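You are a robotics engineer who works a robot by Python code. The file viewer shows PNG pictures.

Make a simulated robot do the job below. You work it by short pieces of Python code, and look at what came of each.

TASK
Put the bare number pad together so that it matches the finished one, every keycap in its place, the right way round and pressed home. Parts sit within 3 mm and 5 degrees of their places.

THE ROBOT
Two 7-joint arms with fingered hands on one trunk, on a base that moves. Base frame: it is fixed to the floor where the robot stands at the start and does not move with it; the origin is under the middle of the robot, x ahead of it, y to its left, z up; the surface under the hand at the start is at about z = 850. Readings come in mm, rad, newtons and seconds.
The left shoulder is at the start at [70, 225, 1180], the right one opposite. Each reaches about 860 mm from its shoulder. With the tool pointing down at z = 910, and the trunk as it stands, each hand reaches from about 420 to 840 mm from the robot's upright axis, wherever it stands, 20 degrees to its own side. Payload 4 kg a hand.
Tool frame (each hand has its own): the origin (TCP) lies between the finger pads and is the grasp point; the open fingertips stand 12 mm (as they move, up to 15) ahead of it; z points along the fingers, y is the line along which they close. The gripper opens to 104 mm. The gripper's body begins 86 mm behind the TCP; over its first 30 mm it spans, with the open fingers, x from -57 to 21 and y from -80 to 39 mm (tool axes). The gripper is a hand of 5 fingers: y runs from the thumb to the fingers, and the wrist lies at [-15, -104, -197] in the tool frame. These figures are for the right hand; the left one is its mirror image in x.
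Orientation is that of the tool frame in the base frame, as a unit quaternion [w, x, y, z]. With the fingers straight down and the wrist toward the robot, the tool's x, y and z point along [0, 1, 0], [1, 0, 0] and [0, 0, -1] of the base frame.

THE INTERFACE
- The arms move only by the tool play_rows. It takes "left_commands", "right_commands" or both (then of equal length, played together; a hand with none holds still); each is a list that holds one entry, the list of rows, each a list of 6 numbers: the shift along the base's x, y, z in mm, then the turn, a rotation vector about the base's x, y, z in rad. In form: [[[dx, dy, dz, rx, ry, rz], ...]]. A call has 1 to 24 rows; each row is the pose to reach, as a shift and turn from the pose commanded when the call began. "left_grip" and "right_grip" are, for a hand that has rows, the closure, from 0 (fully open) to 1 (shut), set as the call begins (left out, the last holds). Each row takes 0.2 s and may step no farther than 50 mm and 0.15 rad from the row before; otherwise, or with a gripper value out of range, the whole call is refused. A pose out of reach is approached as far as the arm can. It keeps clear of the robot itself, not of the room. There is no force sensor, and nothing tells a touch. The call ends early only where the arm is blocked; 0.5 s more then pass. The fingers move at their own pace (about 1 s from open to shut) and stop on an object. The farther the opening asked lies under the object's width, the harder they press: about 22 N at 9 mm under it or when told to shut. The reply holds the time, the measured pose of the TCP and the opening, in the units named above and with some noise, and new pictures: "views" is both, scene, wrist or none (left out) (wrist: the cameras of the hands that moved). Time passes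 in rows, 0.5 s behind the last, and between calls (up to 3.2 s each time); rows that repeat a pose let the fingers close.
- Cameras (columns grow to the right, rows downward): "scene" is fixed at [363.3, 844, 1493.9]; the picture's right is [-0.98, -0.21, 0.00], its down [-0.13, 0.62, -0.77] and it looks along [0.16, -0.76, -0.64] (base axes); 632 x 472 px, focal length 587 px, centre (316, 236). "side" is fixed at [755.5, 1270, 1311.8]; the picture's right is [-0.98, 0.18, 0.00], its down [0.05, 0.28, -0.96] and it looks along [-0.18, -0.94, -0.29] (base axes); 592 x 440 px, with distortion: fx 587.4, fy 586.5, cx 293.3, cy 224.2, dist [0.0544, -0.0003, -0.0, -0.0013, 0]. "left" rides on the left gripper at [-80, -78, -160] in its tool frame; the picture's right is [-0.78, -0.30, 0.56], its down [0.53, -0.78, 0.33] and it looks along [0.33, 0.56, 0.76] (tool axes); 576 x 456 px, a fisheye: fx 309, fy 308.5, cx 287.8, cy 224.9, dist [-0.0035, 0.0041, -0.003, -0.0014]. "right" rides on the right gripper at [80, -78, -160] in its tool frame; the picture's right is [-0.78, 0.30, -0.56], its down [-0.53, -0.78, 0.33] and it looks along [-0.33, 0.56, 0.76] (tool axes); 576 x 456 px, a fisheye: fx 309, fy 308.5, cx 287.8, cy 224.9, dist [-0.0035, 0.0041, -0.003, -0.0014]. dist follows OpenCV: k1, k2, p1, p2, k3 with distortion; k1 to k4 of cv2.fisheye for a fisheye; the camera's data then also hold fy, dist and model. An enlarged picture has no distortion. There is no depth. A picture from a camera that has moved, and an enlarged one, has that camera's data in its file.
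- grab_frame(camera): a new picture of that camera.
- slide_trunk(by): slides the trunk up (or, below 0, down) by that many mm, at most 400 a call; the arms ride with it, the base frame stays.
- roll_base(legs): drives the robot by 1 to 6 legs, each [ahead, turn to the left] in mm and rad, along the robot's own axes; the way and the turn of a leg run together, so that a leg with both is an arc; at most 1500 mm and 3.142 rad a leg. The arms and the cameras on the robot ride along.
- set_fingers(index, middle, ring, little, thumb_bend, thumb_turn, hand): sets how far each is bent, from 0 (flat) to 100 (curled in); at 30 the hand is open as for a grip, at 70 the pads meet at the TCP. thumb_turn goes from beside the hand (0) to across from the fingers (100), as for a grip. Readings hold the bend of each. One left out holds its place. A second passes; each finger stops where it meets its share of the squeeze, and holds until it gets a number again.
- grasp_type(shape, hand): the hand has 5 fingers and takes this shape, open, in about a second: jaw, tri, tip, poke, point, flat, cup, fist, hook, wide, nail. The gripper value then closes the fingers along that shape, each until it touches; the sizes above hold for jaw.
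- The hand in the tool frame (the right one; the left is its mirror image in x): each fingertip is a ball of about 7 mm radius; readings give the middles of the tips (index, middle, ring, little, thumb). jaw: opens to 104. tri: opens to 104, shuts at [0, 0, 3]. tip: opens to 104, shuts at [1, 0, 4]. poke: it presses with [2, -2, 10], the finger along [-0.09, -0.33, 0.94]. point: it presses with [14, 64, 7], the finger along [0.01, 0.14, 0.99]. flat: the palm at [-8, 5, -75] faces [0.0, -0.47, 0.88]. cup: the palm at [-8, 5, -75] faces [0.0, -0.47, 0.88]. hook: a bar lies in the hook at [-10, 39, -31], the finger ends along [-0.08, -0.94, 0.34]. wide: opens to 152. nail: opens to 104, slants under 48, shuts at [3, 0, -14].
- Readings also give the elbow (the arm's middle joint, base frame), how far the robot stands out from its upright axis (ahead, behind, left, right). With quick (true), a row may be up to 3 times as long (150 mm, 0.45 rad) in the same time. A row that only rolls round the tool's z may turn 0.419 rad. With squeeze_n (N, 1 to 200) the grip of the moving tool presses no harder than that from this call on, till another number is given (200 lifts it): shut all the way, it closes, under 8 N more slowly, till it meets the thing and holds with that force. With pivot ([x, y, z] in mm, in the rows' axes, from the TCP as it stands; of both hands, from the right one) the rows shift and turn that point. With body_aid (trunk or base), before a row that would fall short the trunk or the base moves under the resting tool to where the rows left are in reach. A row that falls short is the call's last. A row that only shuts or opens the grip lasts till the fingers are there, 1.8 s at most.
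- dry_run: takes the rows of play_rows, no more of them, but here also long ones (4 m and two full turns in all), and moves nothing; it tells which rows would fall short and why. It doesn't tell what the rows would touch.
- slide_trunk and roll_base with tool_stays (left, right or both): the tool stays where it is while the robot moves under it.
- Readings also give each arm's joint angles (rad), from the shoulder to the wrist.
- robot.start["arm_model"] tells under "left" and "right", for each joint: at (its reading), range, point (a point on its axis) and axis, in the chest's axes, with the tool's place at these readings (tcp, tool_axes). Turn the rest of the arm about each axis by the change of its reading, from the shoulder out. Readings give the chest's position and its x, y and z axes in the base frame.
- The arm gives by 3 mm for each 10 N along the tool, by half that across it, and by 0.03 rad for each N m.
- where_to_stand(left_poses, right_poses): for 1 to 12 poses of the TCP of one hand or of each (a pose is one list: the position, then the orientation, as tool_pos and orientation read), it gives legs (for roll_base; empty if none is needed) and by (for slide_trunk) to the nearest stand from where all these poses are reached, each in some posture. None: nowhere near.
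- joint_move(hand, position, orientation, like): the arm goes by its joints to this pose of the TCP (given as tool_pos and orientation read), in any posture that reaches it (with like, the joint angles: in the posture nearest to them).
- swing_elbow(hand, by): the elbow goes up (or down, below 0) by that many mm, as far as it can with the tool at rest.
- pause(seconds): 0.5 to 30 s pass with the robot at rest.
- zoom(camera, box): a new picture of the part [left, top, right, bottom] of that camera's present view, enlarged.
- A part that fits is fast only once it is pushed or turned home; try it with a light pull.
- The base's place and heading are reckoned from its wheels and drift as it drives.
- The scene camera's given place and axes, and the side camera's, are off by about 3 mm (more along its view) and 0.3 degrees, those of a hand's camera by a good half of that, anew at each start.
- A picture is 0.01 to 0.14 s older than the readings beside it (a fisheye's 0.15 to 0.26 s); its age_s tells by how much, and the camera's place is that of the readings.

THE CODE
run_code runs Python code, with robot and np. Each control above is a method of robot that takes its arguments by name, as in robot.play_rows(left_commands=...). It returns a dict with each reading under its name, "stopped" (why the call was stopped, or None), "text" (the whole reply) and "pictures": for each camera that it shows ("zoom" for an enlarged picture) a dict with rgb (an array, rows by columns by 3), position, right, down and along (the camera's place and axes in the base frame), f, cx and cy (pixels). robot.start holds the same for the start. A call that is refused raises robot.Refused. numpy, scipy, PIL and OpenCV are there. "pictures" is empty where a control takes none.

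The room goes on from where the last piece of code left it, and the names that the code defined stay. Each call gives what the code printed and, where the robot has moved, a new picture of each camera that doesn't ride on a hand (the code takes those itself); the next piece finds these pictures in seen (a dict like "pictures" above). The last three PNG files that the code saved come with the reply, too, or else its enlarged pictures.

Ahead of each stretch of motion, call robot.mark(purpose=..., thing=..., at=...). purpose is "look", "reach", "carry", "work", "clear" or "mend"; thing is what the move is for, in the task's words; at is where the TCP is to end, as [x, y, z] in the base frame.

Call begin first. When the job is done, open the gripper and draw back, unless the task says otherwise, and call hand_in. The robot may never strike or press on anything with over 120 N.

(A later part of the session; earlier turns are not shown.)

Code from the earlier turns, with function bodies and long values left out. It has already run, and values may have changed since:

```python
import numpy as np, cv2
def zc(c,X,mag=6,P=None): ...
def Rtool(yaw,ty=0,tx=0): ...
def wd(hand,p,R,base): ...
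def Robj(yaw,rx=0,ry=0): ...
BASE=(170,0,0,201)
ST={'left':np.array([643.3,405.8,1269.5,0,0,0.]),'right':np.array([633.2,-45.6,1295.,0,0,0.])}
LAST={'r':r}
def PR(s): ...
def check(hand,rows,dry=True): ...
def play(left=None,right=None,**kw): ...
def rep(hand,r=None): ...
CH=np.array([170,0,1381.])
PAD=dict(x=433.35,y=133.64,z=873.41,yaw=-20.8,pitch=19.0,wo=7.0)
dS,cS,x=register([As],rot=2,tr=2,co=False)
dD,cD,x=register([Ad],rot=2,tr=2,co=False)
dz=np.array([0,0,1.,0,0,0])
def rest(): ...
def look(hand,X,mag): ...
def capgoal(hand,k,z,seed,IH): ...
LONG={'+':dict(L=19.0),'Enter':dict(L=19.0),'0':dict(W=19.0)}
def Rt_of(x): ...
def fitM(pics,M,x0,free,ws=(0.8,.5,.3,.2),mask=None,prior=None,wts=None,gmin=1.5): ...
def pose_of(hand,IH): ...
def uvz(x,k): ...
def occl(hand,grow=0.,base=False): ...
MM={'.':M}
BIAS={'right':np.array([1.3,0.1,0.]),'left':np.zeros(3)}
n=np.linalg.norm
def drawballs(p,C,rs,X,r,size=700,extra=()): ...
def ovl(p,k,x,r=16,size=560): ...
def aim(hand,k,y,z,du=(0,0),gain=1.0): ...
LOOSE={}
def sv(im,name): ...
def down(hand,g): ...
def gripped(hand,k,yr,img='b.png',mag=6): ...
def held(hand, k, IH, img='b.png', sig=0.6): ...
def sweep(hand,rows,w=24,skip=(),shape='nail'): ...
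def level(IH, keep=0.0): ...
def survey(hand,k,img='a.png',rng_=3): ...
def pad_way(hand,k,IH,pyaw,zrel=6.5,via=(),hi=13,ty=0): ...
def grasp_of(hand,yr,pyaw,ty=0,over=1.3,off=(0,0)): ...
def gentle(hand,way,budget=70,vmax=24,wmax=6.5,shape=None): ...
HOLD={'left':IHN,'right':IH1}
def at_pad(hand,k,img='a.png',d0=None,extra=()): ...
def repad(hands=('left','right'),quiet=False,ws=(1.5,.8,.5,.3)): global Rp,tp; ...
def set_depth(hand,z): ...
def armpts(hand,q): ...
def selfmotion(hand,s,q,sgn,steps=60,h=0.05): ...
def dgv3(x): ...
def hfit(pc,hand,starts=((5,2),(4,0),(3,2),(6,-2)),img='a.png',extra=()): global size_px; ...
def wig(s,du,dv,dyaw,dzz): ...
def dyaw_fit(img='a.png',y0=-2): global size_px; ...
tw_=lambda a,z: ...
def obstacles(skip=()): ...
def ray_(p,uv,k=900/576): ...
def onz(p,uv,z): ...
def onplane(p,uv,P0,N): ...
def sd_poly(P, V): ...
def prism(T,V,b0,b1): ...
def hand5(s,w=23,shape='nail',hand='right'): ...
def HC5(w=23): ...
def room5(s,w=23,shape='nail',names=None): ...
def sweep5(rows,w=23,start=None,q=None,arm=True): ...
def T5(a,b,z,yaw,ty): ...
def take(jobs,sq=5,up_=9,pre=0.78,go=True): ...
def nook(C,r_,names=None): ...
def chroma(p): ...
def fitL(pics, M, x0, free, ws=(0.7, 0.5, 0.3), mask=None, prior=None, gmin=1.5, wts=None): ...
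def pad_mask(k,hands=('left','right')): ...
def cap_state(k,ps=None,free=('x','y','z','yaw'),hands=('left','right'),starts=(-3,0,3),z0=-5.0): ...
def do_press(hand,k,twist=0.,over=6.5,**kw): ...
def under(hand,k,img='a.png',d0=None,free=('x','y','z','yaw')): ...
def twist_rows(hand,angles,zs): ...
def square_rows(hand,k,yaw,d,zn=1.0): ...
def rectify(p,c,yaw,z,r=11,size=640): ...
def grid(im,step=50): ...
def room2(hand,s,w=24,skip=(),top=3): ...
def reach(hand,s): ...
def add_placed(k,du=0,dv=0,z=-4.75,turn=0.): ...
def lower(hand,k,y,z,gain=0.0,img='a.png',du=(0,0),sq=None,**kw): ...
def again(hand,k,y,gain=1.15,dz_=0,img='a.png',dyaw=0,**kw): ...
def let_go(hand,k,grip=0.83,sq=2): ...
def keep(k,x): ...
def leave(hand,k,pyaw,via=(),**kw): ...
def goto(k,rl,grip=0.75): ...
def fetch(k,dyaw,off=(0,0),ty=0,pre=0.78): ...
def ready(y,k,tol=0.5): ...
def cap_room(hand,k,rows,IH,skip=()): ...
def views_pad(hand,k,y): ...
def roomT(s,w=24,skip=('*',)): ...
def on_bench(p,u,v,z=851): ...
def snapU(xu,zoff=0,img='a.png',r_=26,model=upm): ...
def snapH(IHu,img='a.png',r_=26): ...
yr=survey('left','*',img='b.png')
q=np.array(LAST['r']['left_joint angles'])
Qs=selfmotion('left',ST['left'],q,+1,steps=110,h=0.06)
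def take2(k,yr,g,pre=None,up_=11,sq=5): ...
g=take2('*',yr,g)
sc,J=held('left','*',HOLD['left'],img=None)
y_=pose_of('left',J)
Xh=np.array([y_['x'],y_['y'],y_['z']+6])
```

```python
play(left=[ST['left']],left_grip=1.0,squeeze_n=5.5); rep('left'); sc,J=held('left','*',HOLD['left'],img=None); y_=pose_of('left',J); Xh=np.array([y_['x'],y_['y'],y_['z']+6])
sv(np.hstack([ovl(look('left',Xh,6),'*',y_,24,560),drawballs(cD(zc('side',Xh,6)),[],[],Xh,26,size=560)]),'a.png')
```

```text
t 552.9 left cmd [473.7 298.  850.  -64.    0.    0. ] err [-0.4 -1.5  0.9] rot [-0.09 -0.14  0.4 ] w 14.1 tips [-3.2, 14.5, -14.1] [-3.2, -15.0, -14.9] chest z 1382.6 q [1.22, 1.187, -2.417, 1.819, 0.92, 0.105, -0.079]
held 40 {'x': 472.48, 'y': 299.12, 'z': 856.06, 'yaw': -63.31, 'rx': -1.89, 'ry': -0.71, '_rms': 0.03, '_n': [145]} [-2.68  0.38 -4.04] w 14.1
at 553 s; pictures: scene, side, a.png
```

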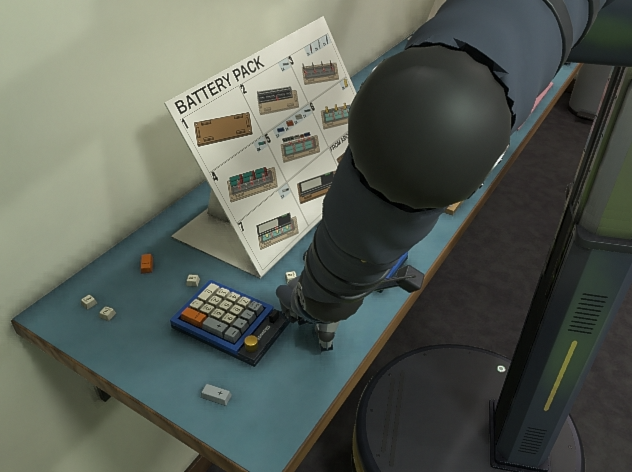

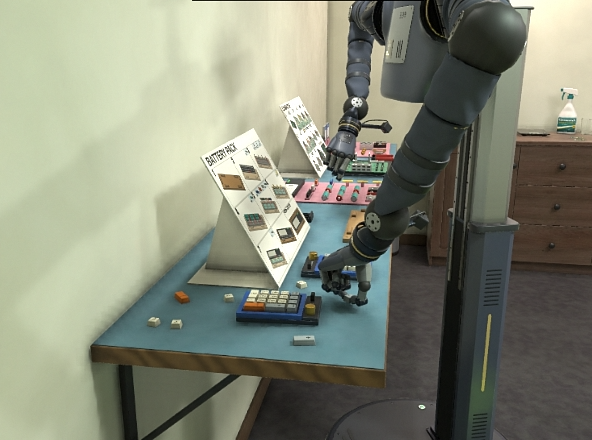

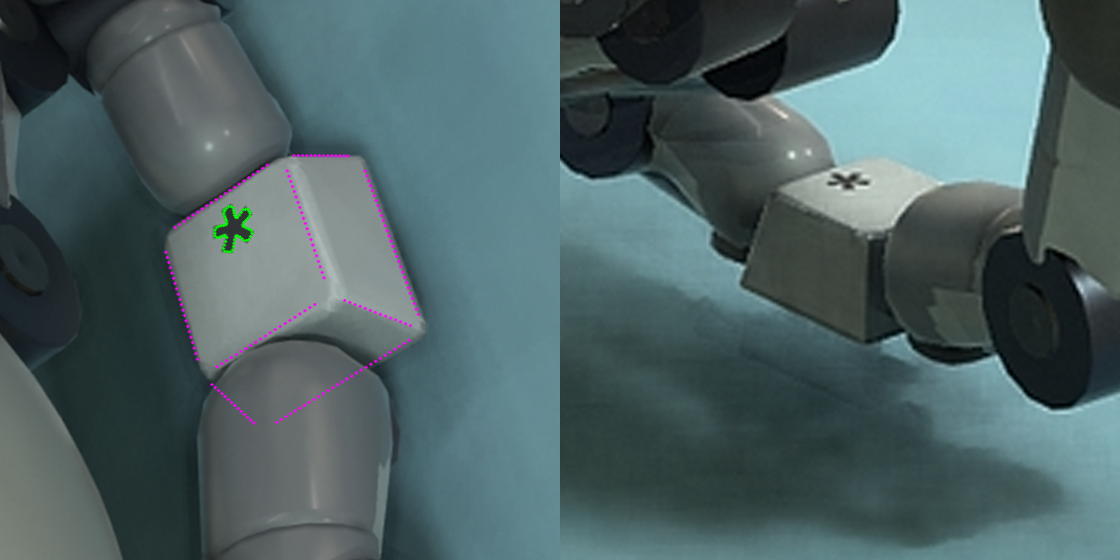

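```python
w=pad_way('left','*',HOLD['left'],-20,via=[[470,255,858,-52],[471,195,879,-39]],zrel=9,hi=16); w[0][2]=853; print(np.array(w).round(1)); r,n_=gentle('left',w,budget=50)
print(check('left',r)); sw_=sweep('left',r,w=14,skip=('*',)); cr_=cap_room('left','*',r,HOLD['left']); print(sw_,cr_); print(r[::4].round(1))
```

```text
[[473.  289.4 853.  -62.6   0.    0. ]
 [470.  255.  858.  -52.   -0.   -0. ]
 [471.  195.  879.  -39.   -0.   -0. ]
 [469.5 120.4 880.4 -22.6  -0.   -0. ]
 [469.4 112.4 874.4 -20.8  -0.   -0. ]]
gentle: rows 46 in 2 calls; bias [-87.  55.  45.]
rows 46 sign 47 wall 279 wrist 337..425 | every row is in reach
[(6.6, 'seated 6', 45), (6.7, 'seated 5', 45), (8.1, 'seated /', 45), (8.5, 'pad keys', 45)] [(3.6, 'seated /', 45), (5.1, 'seated -', 45), (8.5, 'seated 7', 35), (8.6, 'pad keys', 45)]
[[473.6 296.5 850.6 -63.8   0.    0. ]
 [472.7 286.4 853.6 -61.9  -0.   -0. ]
 [471.7 278.2 854.9 -59.5  -0.   -0. ]
 [470.8 269.6 855.9 -56.6  -0.   -0. ]
 [470.  257.8 857.5 -52.8  -0.   -0. ]
 [470.2 240.3 863.  -48.5  -0.   -0. ]
 [470.5 227.2 869.  -45.7  -0.   -0. ]
 [470.9 206.1 877.2 -41.4  -0.   -0. ]
 [470.9 183.9 879.4 -36.6  -0.   -0. ]
 [470.5 161.  879.9 -31.6  -0.   -0. ]
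 [469.9 137.5 880.3 -26.4  -0.   -0. ]
 [469.4 114.3 876.6 -21.3  -0.   -0. ]]
at 553 s; pictures: scene, side
```

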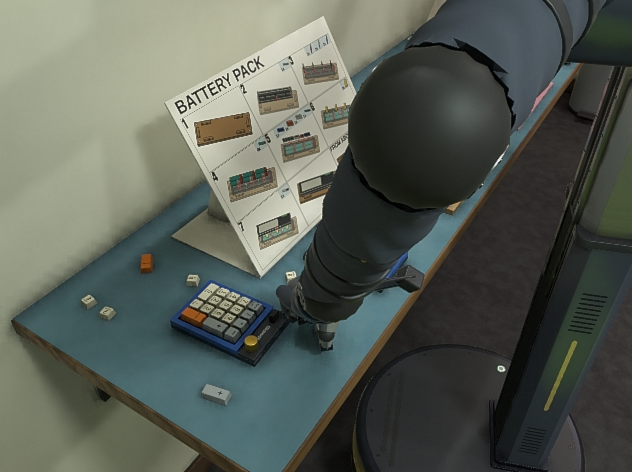

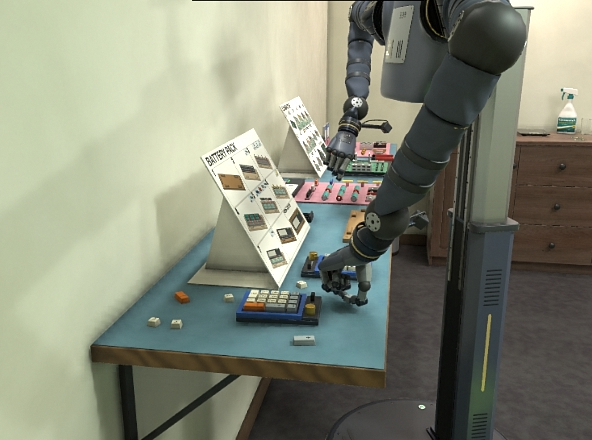

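```python
robot.mark(purpose='carry',thing='keycap *',at=[float(v) for v in r[-1][:3]])
play(left=r[:23]); rep('left'); sc,J=held('left','*',HOLD['left'],img='b.png')
assert LAST['r']['left_grip_width']>9.5 and sc>25 and LAST['r']['left_joint angles'][5]<0
play(left=r[23:]); rest(); rep('left'); assert LAST['r']['left_grip_width']>8
repad(); yb=at_pad('left','*',d0=np.r_[BIAS['left'],0,0,0]); print('turn',round(yb['yaw']-PAD['yaw'],1))
g,J=aim('left','*',yb,3.2,gain=0); print((g-ST['left']).round(2),room2('left',g,w=19,skip=('*',),top=5))
```

```text
t 557.8 left cmd [470.3 234.7 865.5 -47.3  -0.   -0. ] err [-0.3 -1.4  0.9] rot [0.17 0.19 0.07] w 13.7 tips [-3.2, 14.5, -14.1] [-3.2, -15.0, -14.9] chest z 1382.6 q [0.154, 1.203, -1.169, 2.023, 0.328, -0.367, 0.447]
held 38 {'x': 469.28, 'y': 235.38, 'z': 871.37, 'yaw': -47.2, 'rx': -1.51, 'ry': -0.64, '_rms': 0.03, '_n': [150]} [-2.84  0.06 -3.86] w 13.7
t 563.2 left cmd [469.4 112.4 874.4 -20.8  -0.   -0. ] err [-0.9 -1.7  2.3] rot [-0.22  0.12 -0.09] w 13.7 tips [-3.2, 14.5, -14.1] [-3.2, -15.0, -14.9] chest z 1383.8 q [-0.124, 0.705, -0.932, 2.133, -0.176, -0.995, 0.845]
pad moved [ 0.01 -0.03 -0.03] {'s': 130, 'f': 682, 'l': 851} 0.07
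reg [-1.95 -0.67  0.46  0.12  0.84 -6.14] {'s': 140, 'f': 443, 'l': 733} 0.104
hand   39 35 {'yaw': -21.91, 'rx': -0.64, 'ry': -1.92, '_rms': 0.08, '_n': [155]} [ 0.68 -0.45  9.06]
stereo [(16, -0.6, 0.1), (15, -0.5, 0.1)] [ 0.92 -0.62  9.5 ]
in hand [-4.32 -1.15 -6.03]
turn -1.7
[ 0.77  0.79 -6.3   1.73  0.    0.  ] [(0.3, 'seated 6'), (0.6, 'seated 5'), (2.2, 'pad keys'), (5.0, 'seated /'), (5.8, 'pad frame')]
at 563 s; pictures: scene, side, b.png, a.png
```

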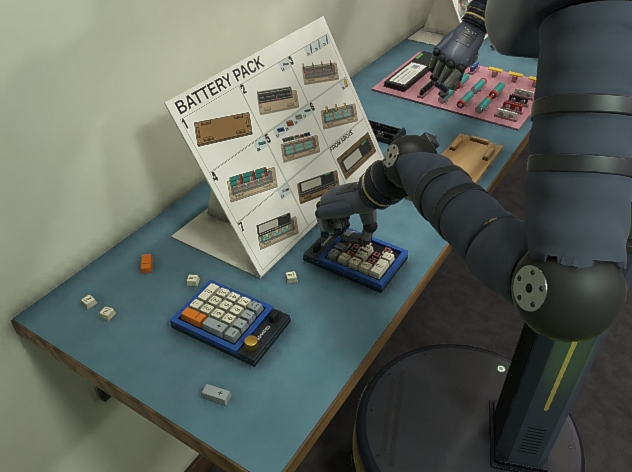

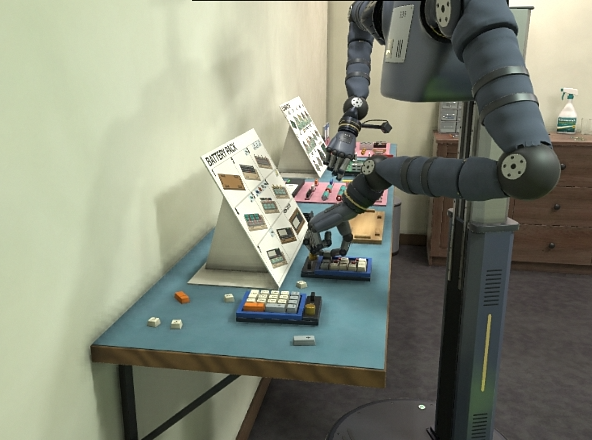

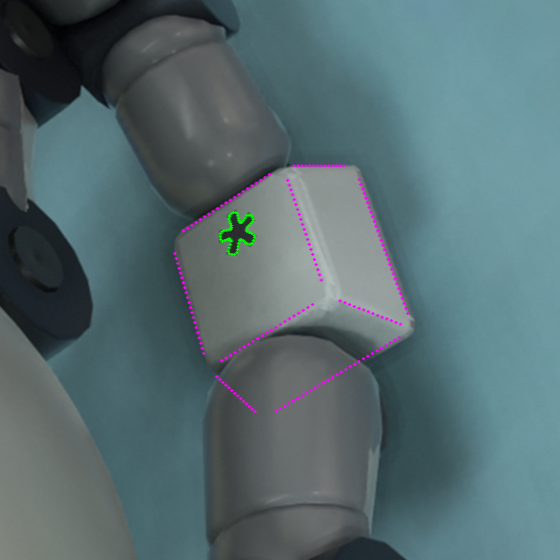

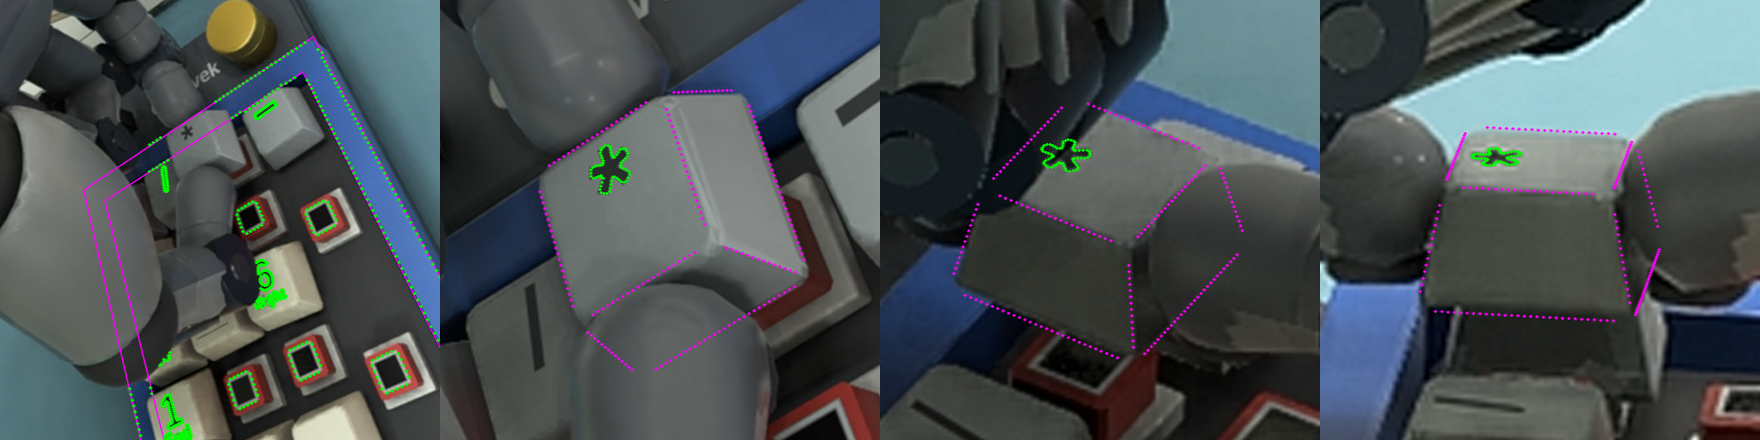

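```python
def sub(M,m): return {kk:(v[m] if len(v)==len(m) else v) for kk,v in M.items()}
def fine(hand,k,y,fix=True,img='b.png'):
    # outline-only pose in the hand camera; re-centres the legend model on it
    ps=views_pad(hand,k,y); M=MM[k]; mk=occl(hand); l=M['K']=='l'; R,t=Rt_of(y); top=t+R@[0,0,10]
    y0=dict(y,rx=0,ry=0,x=top[0],y=top[1],z=top[2]-10); yo=fitM(ps[:1],sub(M,~l),y0,['x','y','yaw'],mask=mk,ws=(.7,.5,.35,.2))
    yt=fitM(ps[:1],sub(M,~l),yo,['x','y','yaw','rx','ry'],mask=mk,ws=(.35,.2),prior={'rx':(0,1.5),'ry':(0,1.5)})
    print('outline level',uvz(yo,k),round(yo['yaw']-PAD['yaw'],1),round(yo['_rms'],3),'| free',uvz(yt,k),round(yt['yaw']-PAD['yaw'],1),round(yt['rx'],1),round(yt['ry'],1),round(yt['_rms'],3))
    if fix:
        yl=fitM(ps[:1],sub(M,l),yt,['x','y'],mask=mk,ws=(.5,.35,.2)); sh=Rt_of(yt)[0].T@(Rt_of(yl)[1]-Rt_of(yt)[1]); print('legend shift',sh.round(2))
        if n(sh)<0.8: M['P'][l]+=sh
    if img: sv(np.hstack([ovl(p,k,yt,15 if k not in LONG else 24,560) for p in ps]),img)
    return yt
yf=fine('left','*',yb)
```

```text
outline level [ 0.78 -0.67  9.49] -1.6 0.047 | free [ 0.81 -0.74  9.49] -1.4 -0.6 -0.3 0.047
legend shift [-0.27  0.15  0.  ]
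at 563 s; pictures: b.png
```

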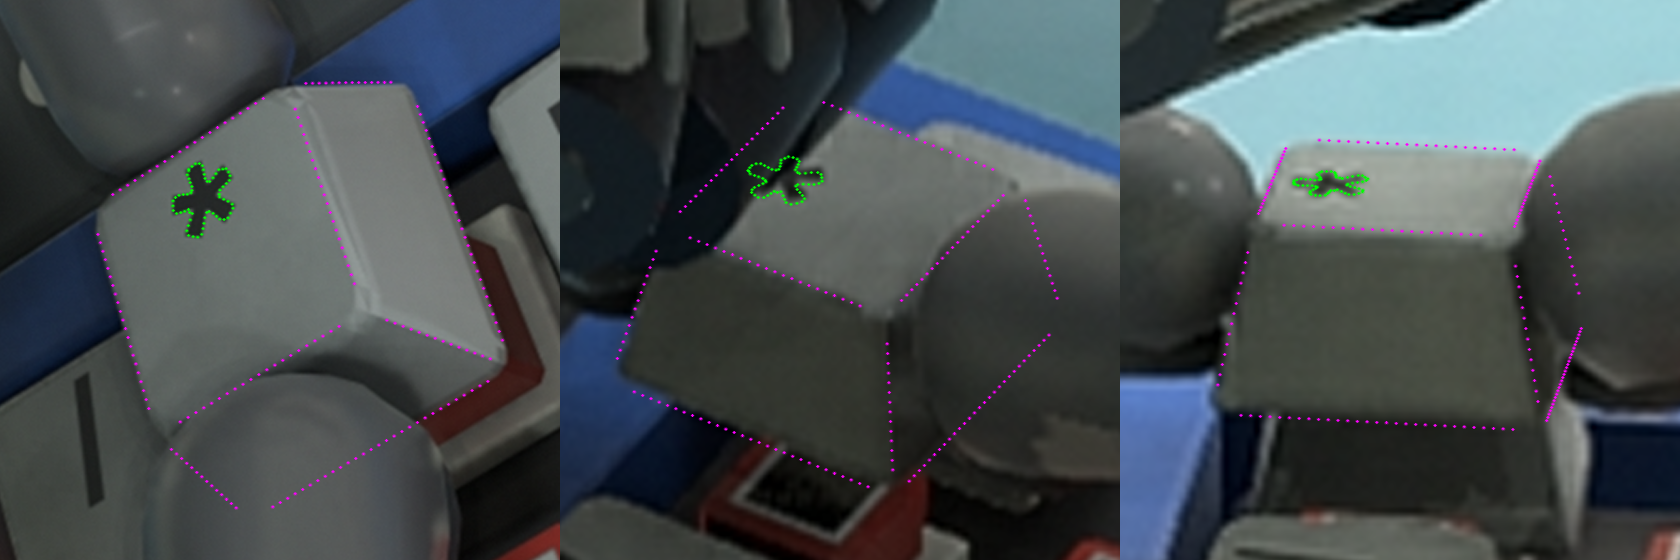

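```python
robot.mark(purpose='carry',thing='keycap *',at=[float(v) for v in aim('left','*',yf,3.3,gain=0)[0][:3]])
yb=lower('left','*',dict(yf,yaw=yf['yaw']-0.7),3.3); print(ready(yb,'*'))
```

```text
move [ 0.82  0.67 -6.19  2.12  0.    0.  ]
t 564.6 left cmd [470.2 113.1 868.2 -18.7  -0.   -0. ] err [-0.3 -3.2  0.9] rot [-0.23  0.12 -0.24] w 13.7 tips [-3.2, 14.5, -14.1] [-3.2, -15.0, -14.9] chest z 1383.8 q [-0.14, 0.686, -0.922, 2.112, -0.204, -0.997, 0.871]
reg [-2.04 -0.9   0.5  -1.53  2.17 -7.81] {'s': 121, 'f': 444, 'l': 578} 0.107
hand   39 39 {'yaw': -20.47, 'rx': -1.12, 'ry': -0.65, '_rms': 0.04, '_n': [152]} [ 0.12 -0.09  3.34]
stereo [(8, -0.4, -0.0), (15, -0.1, -0.0)] [ 0.16 -0.13  3.41]
in hand [-4.19 -1.29 -6.1 ]
turn -0.3
True
at 565 s; pictures: scene, side, a.png
```

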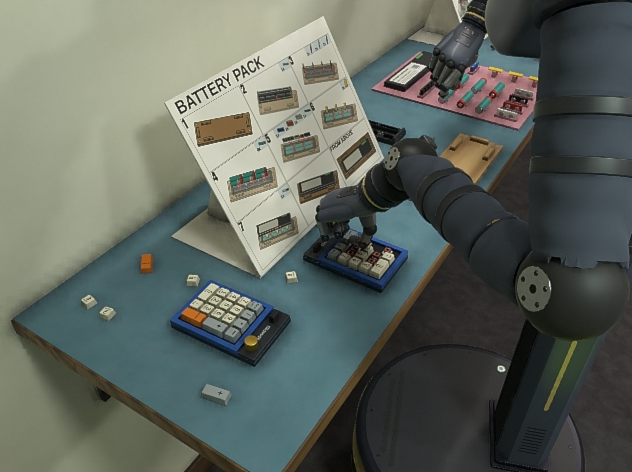

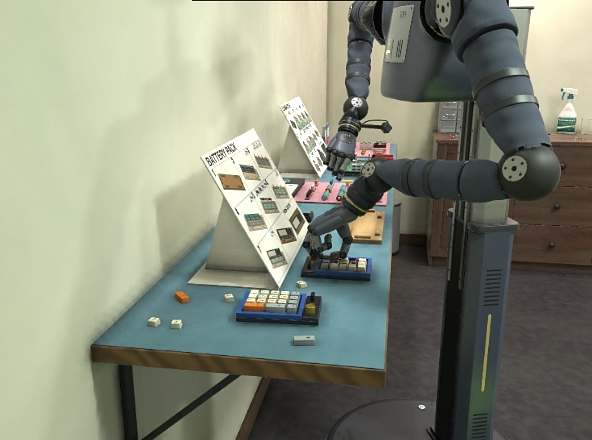

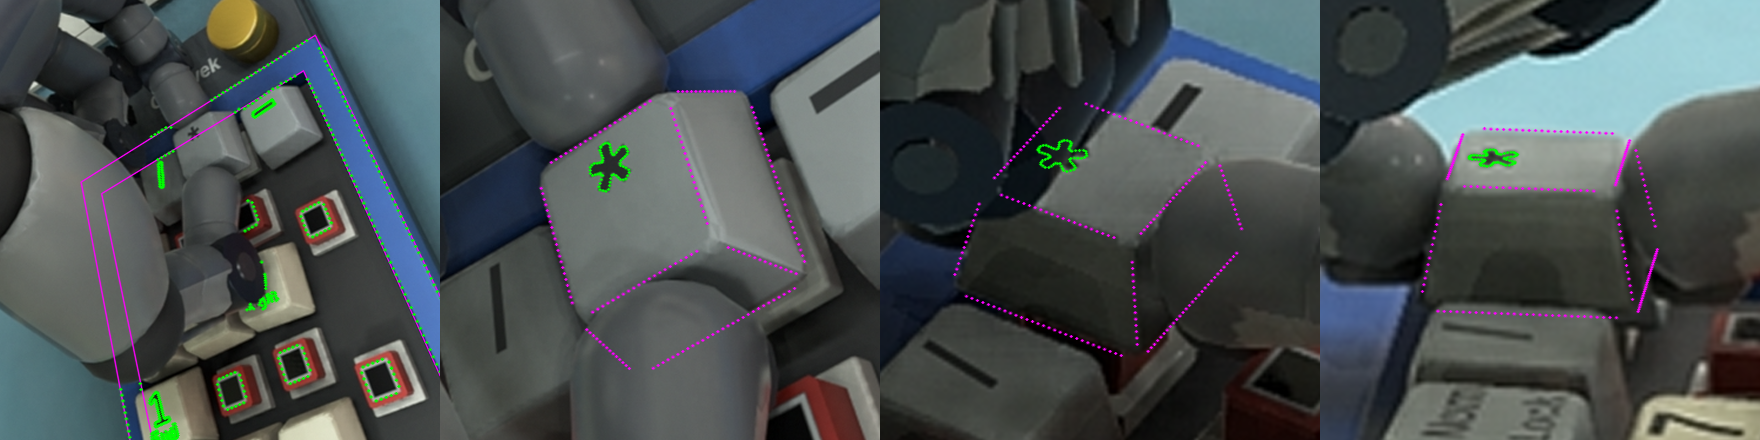

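```python
play(left=[ST['left']],squeeze_n=2); rep('left'); yb=at_pad('left','*',d0=LAST['d']); print('turn',round(yb['yaw']-PAD['yaw'],1))
if n(uvz(yb,'*')[:2])<0.55 and -1.2<yb['yaw']-PAD['yaw']<2 and uvz(yb,'*')[2]>2: b_=let_go('left','*')
```

```text
t 565.2 left cmd [470.2 113.1 868.2 -18.7  -0.   -0. ] err [-0.4 -3.1  0.9] rot [-0.07  0.09 -0.24] w 13.6 tips [-3.2, 14.5, -14.1] [-1.9, -14.8, -15.5] chest z 1383.8 q [-0.14, 0.686, -0.922, 2.112, -0.204, -0.998, 0.871]
reg [-2.12 -0.81  0.48 -0.99  2.08 -7.92] {'s': 124, 'f': 446, 'l': 594} 0.11
hand   39 39 {'yaw': -21.82, 'rx': -1.3, 'ry': -0.22, '_rms': 0.02, '_n': [154]} [ 0.03 -0.48  3.39]
stereo [(7, -0.1, -0.1), (14, 0.1, -0.0)] [-0.01 -0.44  3.31]
in hand [-4.07 -1.51 -6.03]
turn -1.6
at 565 s; pictures: scene, side, a.png
```

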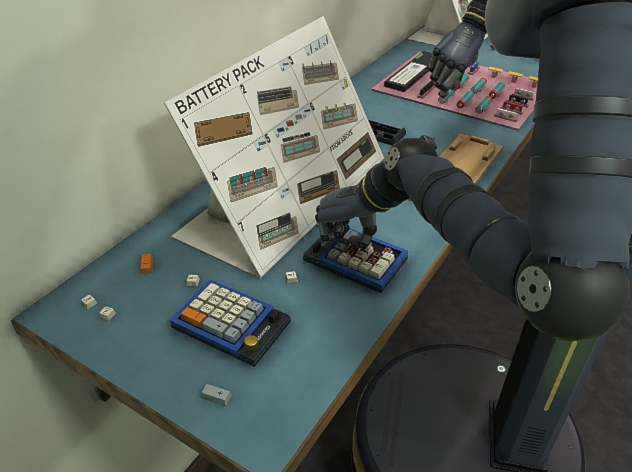

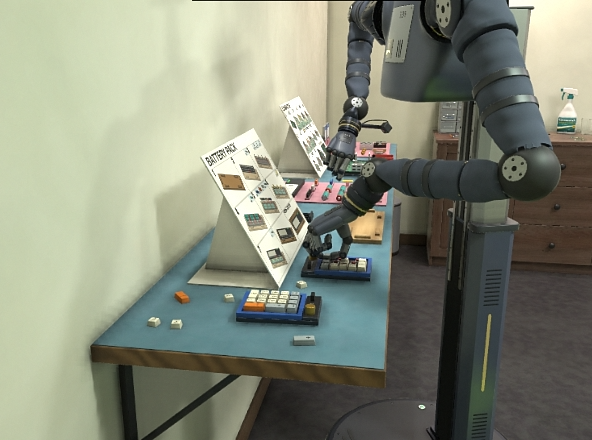

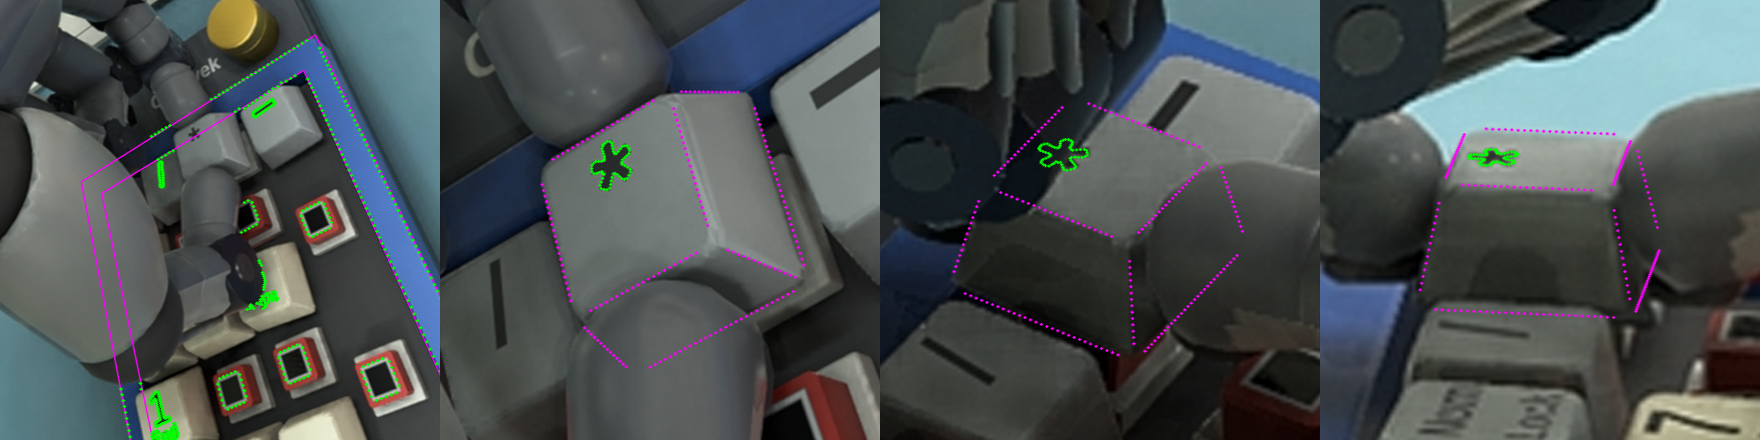

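```python
yb=again('left','*',yb,gain=0.9,dyaw=2.2); print(ready(yb,'*'))
if ready(yb,'*',0.55): b_=let_go('left','*')
```

```text
t 566.4 left cmd [470.4 113.  868.2 -16.5  -0.   -0. ] err [-0.4 -3.1  0.8] rot [-0.14  0.18 -0.15] w 13.6 tips [-3.0, 13.4, -14.5] [-1.9, -14.8, -15.5] chest z 1383.8 q [-0.155, 0.667, -0.911, 2.112, -0.23, -1.021, 0.895]
reg [-2.08 -0.59  0.32 -1.6   2.31 -6.23] {'s': 124, 'f': 449, 'l': 569} 0.108
hand   40 39 {'yaw': -18.01, 'rx': -1.59, 'ry': 0.52, '_rms': 0.03, '_n': [153]} [-0.32 -0.57  3.16]
stereo [(7, 0.3, -0.0), (15, 0.5, -0.0)] [-0.53 -0.38  2.79]
in hand [-3.75 -1.79 -5.65]
turn 2.2
False
at 566 s; pictures: scene, side, a.png
```

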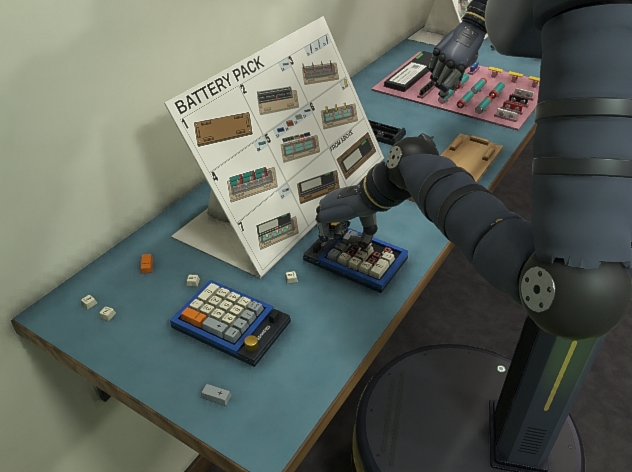

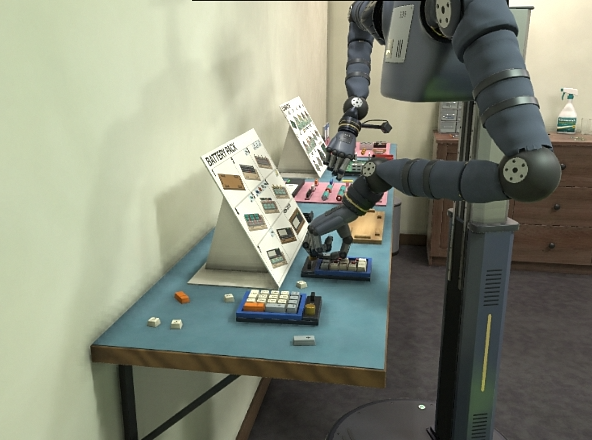

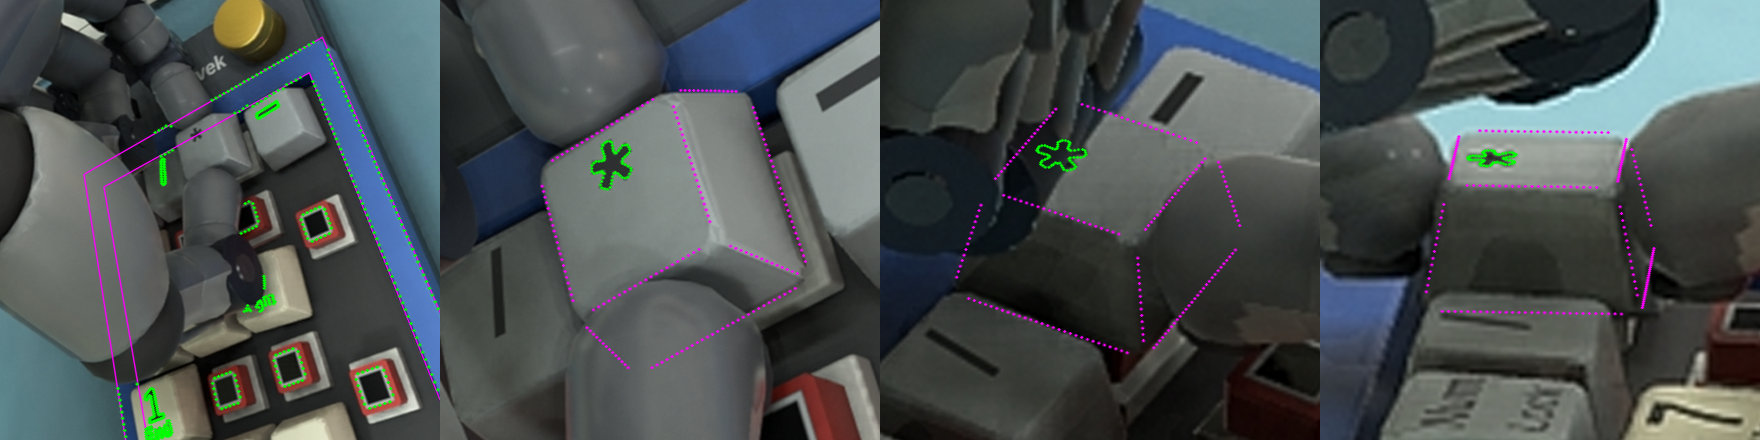

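```python
yb=again('left','*',yb,gain=0.9,dyaw=-1.2); print(ready(yb,'*'))
if ready(yb,'*',0.58): b_=let_go('left','*')
```

```text
t 567.5 left cmd [470.6 112.4 868.2 -17.7  -0.   -0. ] err [-0.  -3.2  0.7] rot [-0.14  0.19  0.31] w 13.6 tips [-3.0, 13.4, -14.5] [-1.9, -14.8, -15.5] chest z 1383.8 q [-0.148, 0.67, -0.915, 2.11, -0.222, -1.014, 0.885]
reg [-1.84 -0.79  0.31 -0.9   0.98  0.01] {'s': 122, 'f': 442, 'l': 597} 0.11
hand   39 39 {'yaw': -19.52, 'rx': -1.84, 'ry': 0.75, '_rms': 0.02, '_n': [154]} [-0.04  0.23  2.76]
stereo [(7, 0.0, -0.0), (15, 0.1, -0.0)] [-0.08  0.27  2.69]
in hand [-3.61 -1.76 -5.58]
turn 0.7
True
t 569.1 left cmd [470.6 112.4 868.2 -17.7  -0.   -0. ] err [-0.  -3.2  0.7] rot [-0.14  0.19  0.31] w 17.2 tips [-3.3, 16.4, -14.0] [-2.0, -17.1, -14.8] chest z 1383.8 q [-0.148, 0.67, -0.915, 2.11, -0.222, -1.014, 0.885]
reg [-1.76 -0.93  0.32 -2.96  2.04  0.62] {'s': 120, 'f': 483, 'l': 511} 0.106
legend [40. 28. 16.] [ 0.   -0.25 -5.1 ]
* turn -1.5 [np.float64(-1.6), np.float64(-1.5), np.float64(-1.5), np.float64(-1.5), np.float64(2.4)] uvz [-0.3  -0.22 -5.15] tilt -0.3 0.2 [124, 7, 47] 0.068
at 569 s; pictures: scene, side, a.png
```

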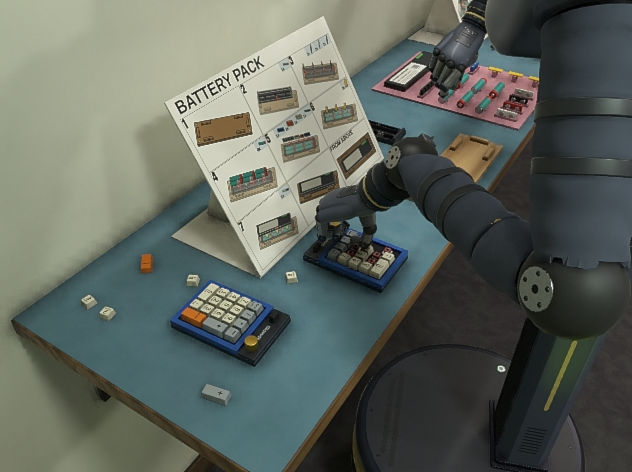

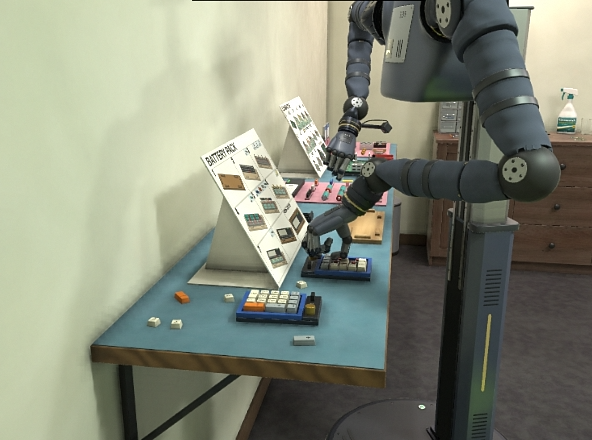

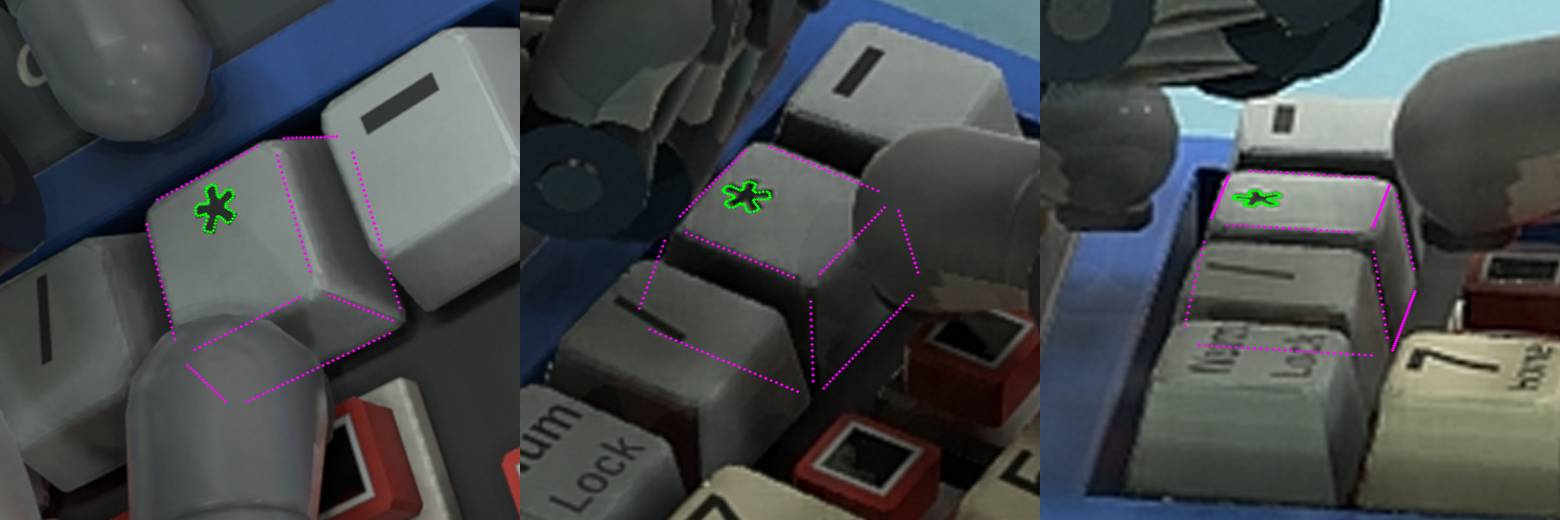

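```python
do_press('left','*'); keep('*',b_)
IHp=np.array([-2.8,-1.6,-5.6])
def options(k,dyaws=(0,-90,-180,90),zs=(0.9,3.3,6.5)):
    x=LOOSE[k]
    for d_ in dyaws:
        py=x['yaw']+d_; py=(py+205)%360-205; pl=PAD['yaw']+d_; g=grasp_of('left',x,py,over=1.5); IH=(Rtool(d_).T@Robj(0),IHp)
        rr=[room2('left',capgoal('left',k,PAD['z']+z_,[pl,0,0],IH),w=19,skip=(k,),top=2) for z_ in zs]
        print(k,'pick',round(py),room2('left',g,w=24,skip=(k,)),'wrist',round(wd('left',*PR(g),BASE)),'| place',round(pl),rr[0],[v[0][0] for v in rr[1:]])
for k_ in ('9','8','2','3','Enter','+'): options(k_)
```

```text
t 572.0 left cmd [469.1 112.3 864.6 -17.7  -0.   -0. ] err [ 0.6 -2.6  3.8] rot [-0.32  0.05  0.31] w 4.1 tips [-3.9, 7.0, -15.4] [-2.6, -7.2, -17.4] chest z 1383.8 q [-0.155, 0.668, -0.911, 2.108, -0.229, -1.007, 0.888]
9 pick 25 [(10.5, 'pad frame'), (11.1, 'sign'), (12.1, 'plate')] wrist 400 | place -20 [(-4.7, 'seated *'), (-4.7, 'seated 6')] [-2.3, 0.9]
9 pick -65 [(3.1, 'sign'), (9.4, 'plate'), (20.0, 'pad deck')] wrist 442 | place -110 [(-1.2, 'seated 7'), (-0.2, 'seated Num')] [1.1, 4.2]
9 pick -155 [(-1.0, 'sign'), (0.6, 'plate'), (1.9, 'pad frame')] wrist 527 | place -200 [(-4.7, 'seated *'), (-4.7, 'seated 6')] [-2.3, 0.9]
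9 pick 115 [(-8.6, 'sign'), (9.2, 'pad deck'), (9.8, 'plate')] wrist 491 | place 70 [(-0.1, 'seated 7'), (0.8, 'pad keys')] [2.3, 5.3]
8 pick 7 [(-4.1, 'fin frame'), (5.0, 'sign'), (7.4, 'fin keys')] wrist 484 | place -20 [(-4.7, 'seated /'), (-4.7, 'seated 5')] [-2.3, 0.9]
8 pick -83 [(12.3, 'fin frame'), (23.1, 'fin keys'), (25.9, 'plate')] wrist 578 | place -110 [(-4.7, 'seated 7'), (0.8, 'pad keys')] [-2.3, 0.9]
8 pick -173 [(2.7, 'fin frame'), (18.0, 'fin keys'), (19.1, 'Enter')] wrist 650 | place -200 [(-4.7, 'seated /'), (-4.7, 'seated 5')] [-2.3, 0.9]
8 pick 97 [(-39.3, 'sign'), (-5.4, 'fin keys'), (-2.1, 'fin frame')] wrist 568 | place 70 [(-4.7, 'seated 7'), (0.8, 'pad keys')] [-2.3, 0.9]
2 pick 79 [(3.7, 'wall'), (23.4, '3'), (33.5, 'sign')] wrist 613 | place -20 [(-4.7, 'seated 0'), (-4.7, 'seated 5')] [-2.3, 0.9]
2 pick -11 [(-6.7, '3'), (51.8, 'fin frame'), (56.7, 'wall')] wrist 580 | place -110 [(-4.7, 'seated 1'), (0.8, 'pad keys')] [-2.3, 0.9]
2 pick -101 [(11.5, '3'), (39.7, 'Enter'), (53.8, 'wall')] wrist 704 | place -200 [(-4.7, 'seated 0'), (-4.7, 'seated 5')] [-2.3, 0.9]
2 pick -191 [(-35.5, 'wall'), (-8.7, '3'), (44.2, 'fin frame')] wrist 732 | place 70 [(-4.7, 'seated 1'), (0.8, 'pad keys')] [-2.3, 0.9]
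3 pick -117 [(0.4, 'wall'), (25.6, '2'), (38.0, 'Enter')] wrist 751 | place -20 [(-4.7, 'seated .'), (-4.7, 'seated 6')] [-2.3, 0.9]
3 pick 153 [(-73.3, 'wall'), (-7.4, '2'), (42.7, 'Enter')] wrist 752 | place -110 [(-1.2, 'seated 1'), (-0.2, 'seated 4')] [1.1, 4.2]
3 pick 63 [(-17.8, 'wall'), (13.2, '2'), (37.5, 'Enter')] wrist 624 | place -200 [(-4.7, 'seated .'), (-4.7, 'seated 6')] [-2.3, 0.9]
3 pick -27 [(-8.7, '2'), (14.2, 'wall'), (84.6, 'Enter')] wrist 623 | place 70 [(-0.1, 'seated 1'), (0.8, 'pad keys')] [2.3, 5.3]
Enter pick 112 [(-47.3, 'wall'), (30.7, 'plate'), (32.5, '8')] wrist 665 | place -20 [(0.8, 'pad keys'), (3.7, 'seated .')] [3.2, 6.4]
Enter pick 22 [(-25.8, 'sign'), (31.2, '8'), (39.6, 'wall')] wrist 553 | place -110 [(-1.9, 'seated .'), (0.8, 'pad keys')] [-0.9, 1.7]
Enter pick -68 [(25.3, 'wall'), (41.7, 'plate'), (52.2, 'sign')] wrist 623 | place -200 [(0.8, 'pad keys'), (4.4, 'pad frame')] [3.2, 6.4]
Enter pick -158 [(-49.6, 'wall'), (34.1, 'plate'), (42.5, '8')] wrist 724 | place 70 [(-3.0, 'seated .'), (-0.0, 'seated 0')] [-1.6, 1.2]
+ pick -188 [(16.2, 'fin knob'), (18.6, 'fin deck'), (20.1, 'fin frame')] wrist 583 | place -20 [(-2.2, 'seated -'), (-0.2, 'seated .')] [-1.1, 1.5]
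+ pick 82 [(9.1, 'fin deck'), (10.5, 'fin frame'), (18.8, 'fin knob')] wrist 472 | place -110 [(-1.9, 'seated 6'), (0.8, 'pad keys')] [-0.9, 1.7]
+ pick -8 [(53.5, 'fin deck'), (58.1, 'fin frame'), (64.8, 'fin knob')] wrist 479 | place -200 [(-2.3, 'seated -'), (0.8, 'pad keys')] [0.1, 3.3]
+ pick -98 [(9.3, 'fin frame'), (12.6, 'fin deck'), (14.8, 'fin knob')] wrist 589 | place 70 [(-3.0, 'seated 6'), (-0.0, 'seated 5')] [-1.6, 1.2]
at 572 s; pictures: scene, side
```

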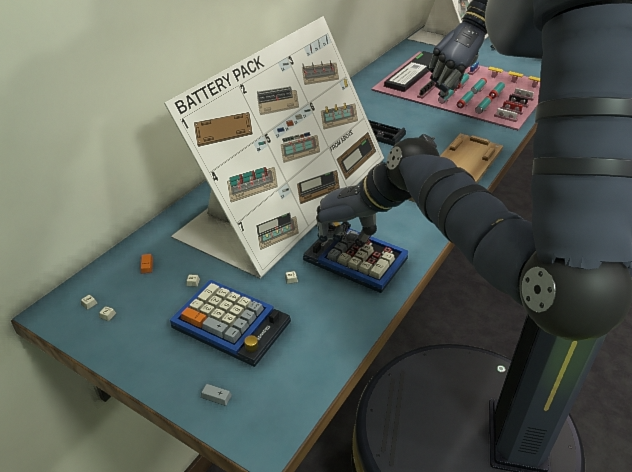

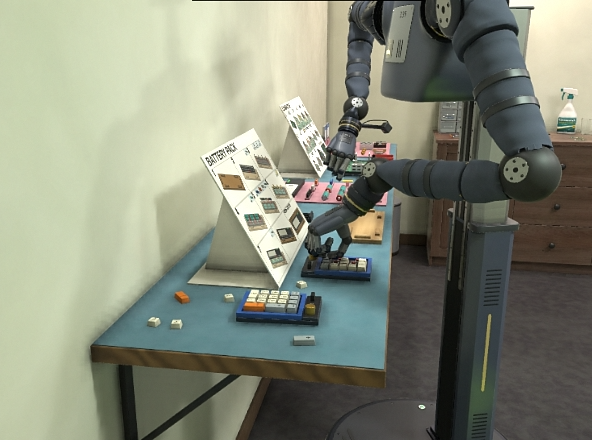

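```python
rl=leave('left','9',24.8,zc_=889); print(rl.round(1)); print(check('left',rl)); s0=ST['left'].copy(); ST['left']=rl[0]; sw_=sweep('left',rl[1:],skip=('9',)); ST['left']=s0; print(sw_)
assert sw_[0][0]>4
goto('9',rl,grip=0.77)
yr=survey('left','9',img='b.png'); g=grasp_of('left',yr,yr['yaw'],over=2.3); print(g.round(1),(g-ST['left']).round(1),room2('left',g,w=24,skip=('9',)))
```

```text
[[469.1 112.3 875.6 -17.7  -0.   -0. ]
 [474.9 119.2 882.7 -14.1  -0.   -0. ]
 [486.  132.4 883.9  -7.3  -0.   -0. ]
 [499.  147.8 883.6   0.7  -0.   -0. ]
 [512.  163.3 882.9   8.8  -0.   -0. ]
 [525.  178.8 881.6  16.8  -0.   -0. ]
 [534.1 189.6 873.8  22.4   0.    0. ]
 [538.  194.2 863.   24.8   0.    0. ]
 [538.  194.2 860.   24.8   0.    0. ]]
rows 9 sign 17 wall 255 wrist 337..384 | every row is in reach
[(9.6, 'seated 6', 0), (9.7, 'seated *', 0), (10.1, 'seated 5', 0), (11.6, 'seated /', 0)]
t 574.6 left cmd [538.  194.2 860.   24.8   0.    0. ] err [-0.4 -0.9  1. ] rot [-0.25  0.03 -0.05] w 23.7 tips [-1.5, 19.2, -13.6] [-2.3, -19.6, -14.4] chest z 1382.1 q [-0.178, 0.485, -0.639, 1.988, -0.34, -1.307, 1.258]
9 {'x': 541.01, 'y': 193.7, 'yaw': 25.96, '_rms': 0.06, '_n': [83]} free z 848.58 0.095
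fixed cameras {'x': 539.54, 'y': 193.93, 'z': 850.5, 'yaw': 24.78} -> hand {'x': 541.5, 'y': 194.58, 'z': 849.83, 'yaw': 25.61} legend points 312
[539.9 194.9 840.   25.6   0.    0. ] [  1.9   0.6 -20.    0.8   0.    0. ] [(9.4, 'sign'), (10.6, 'plate'), (11.1, 'pad frame')]
at 575 s; pictures: scene, side, b.png
```

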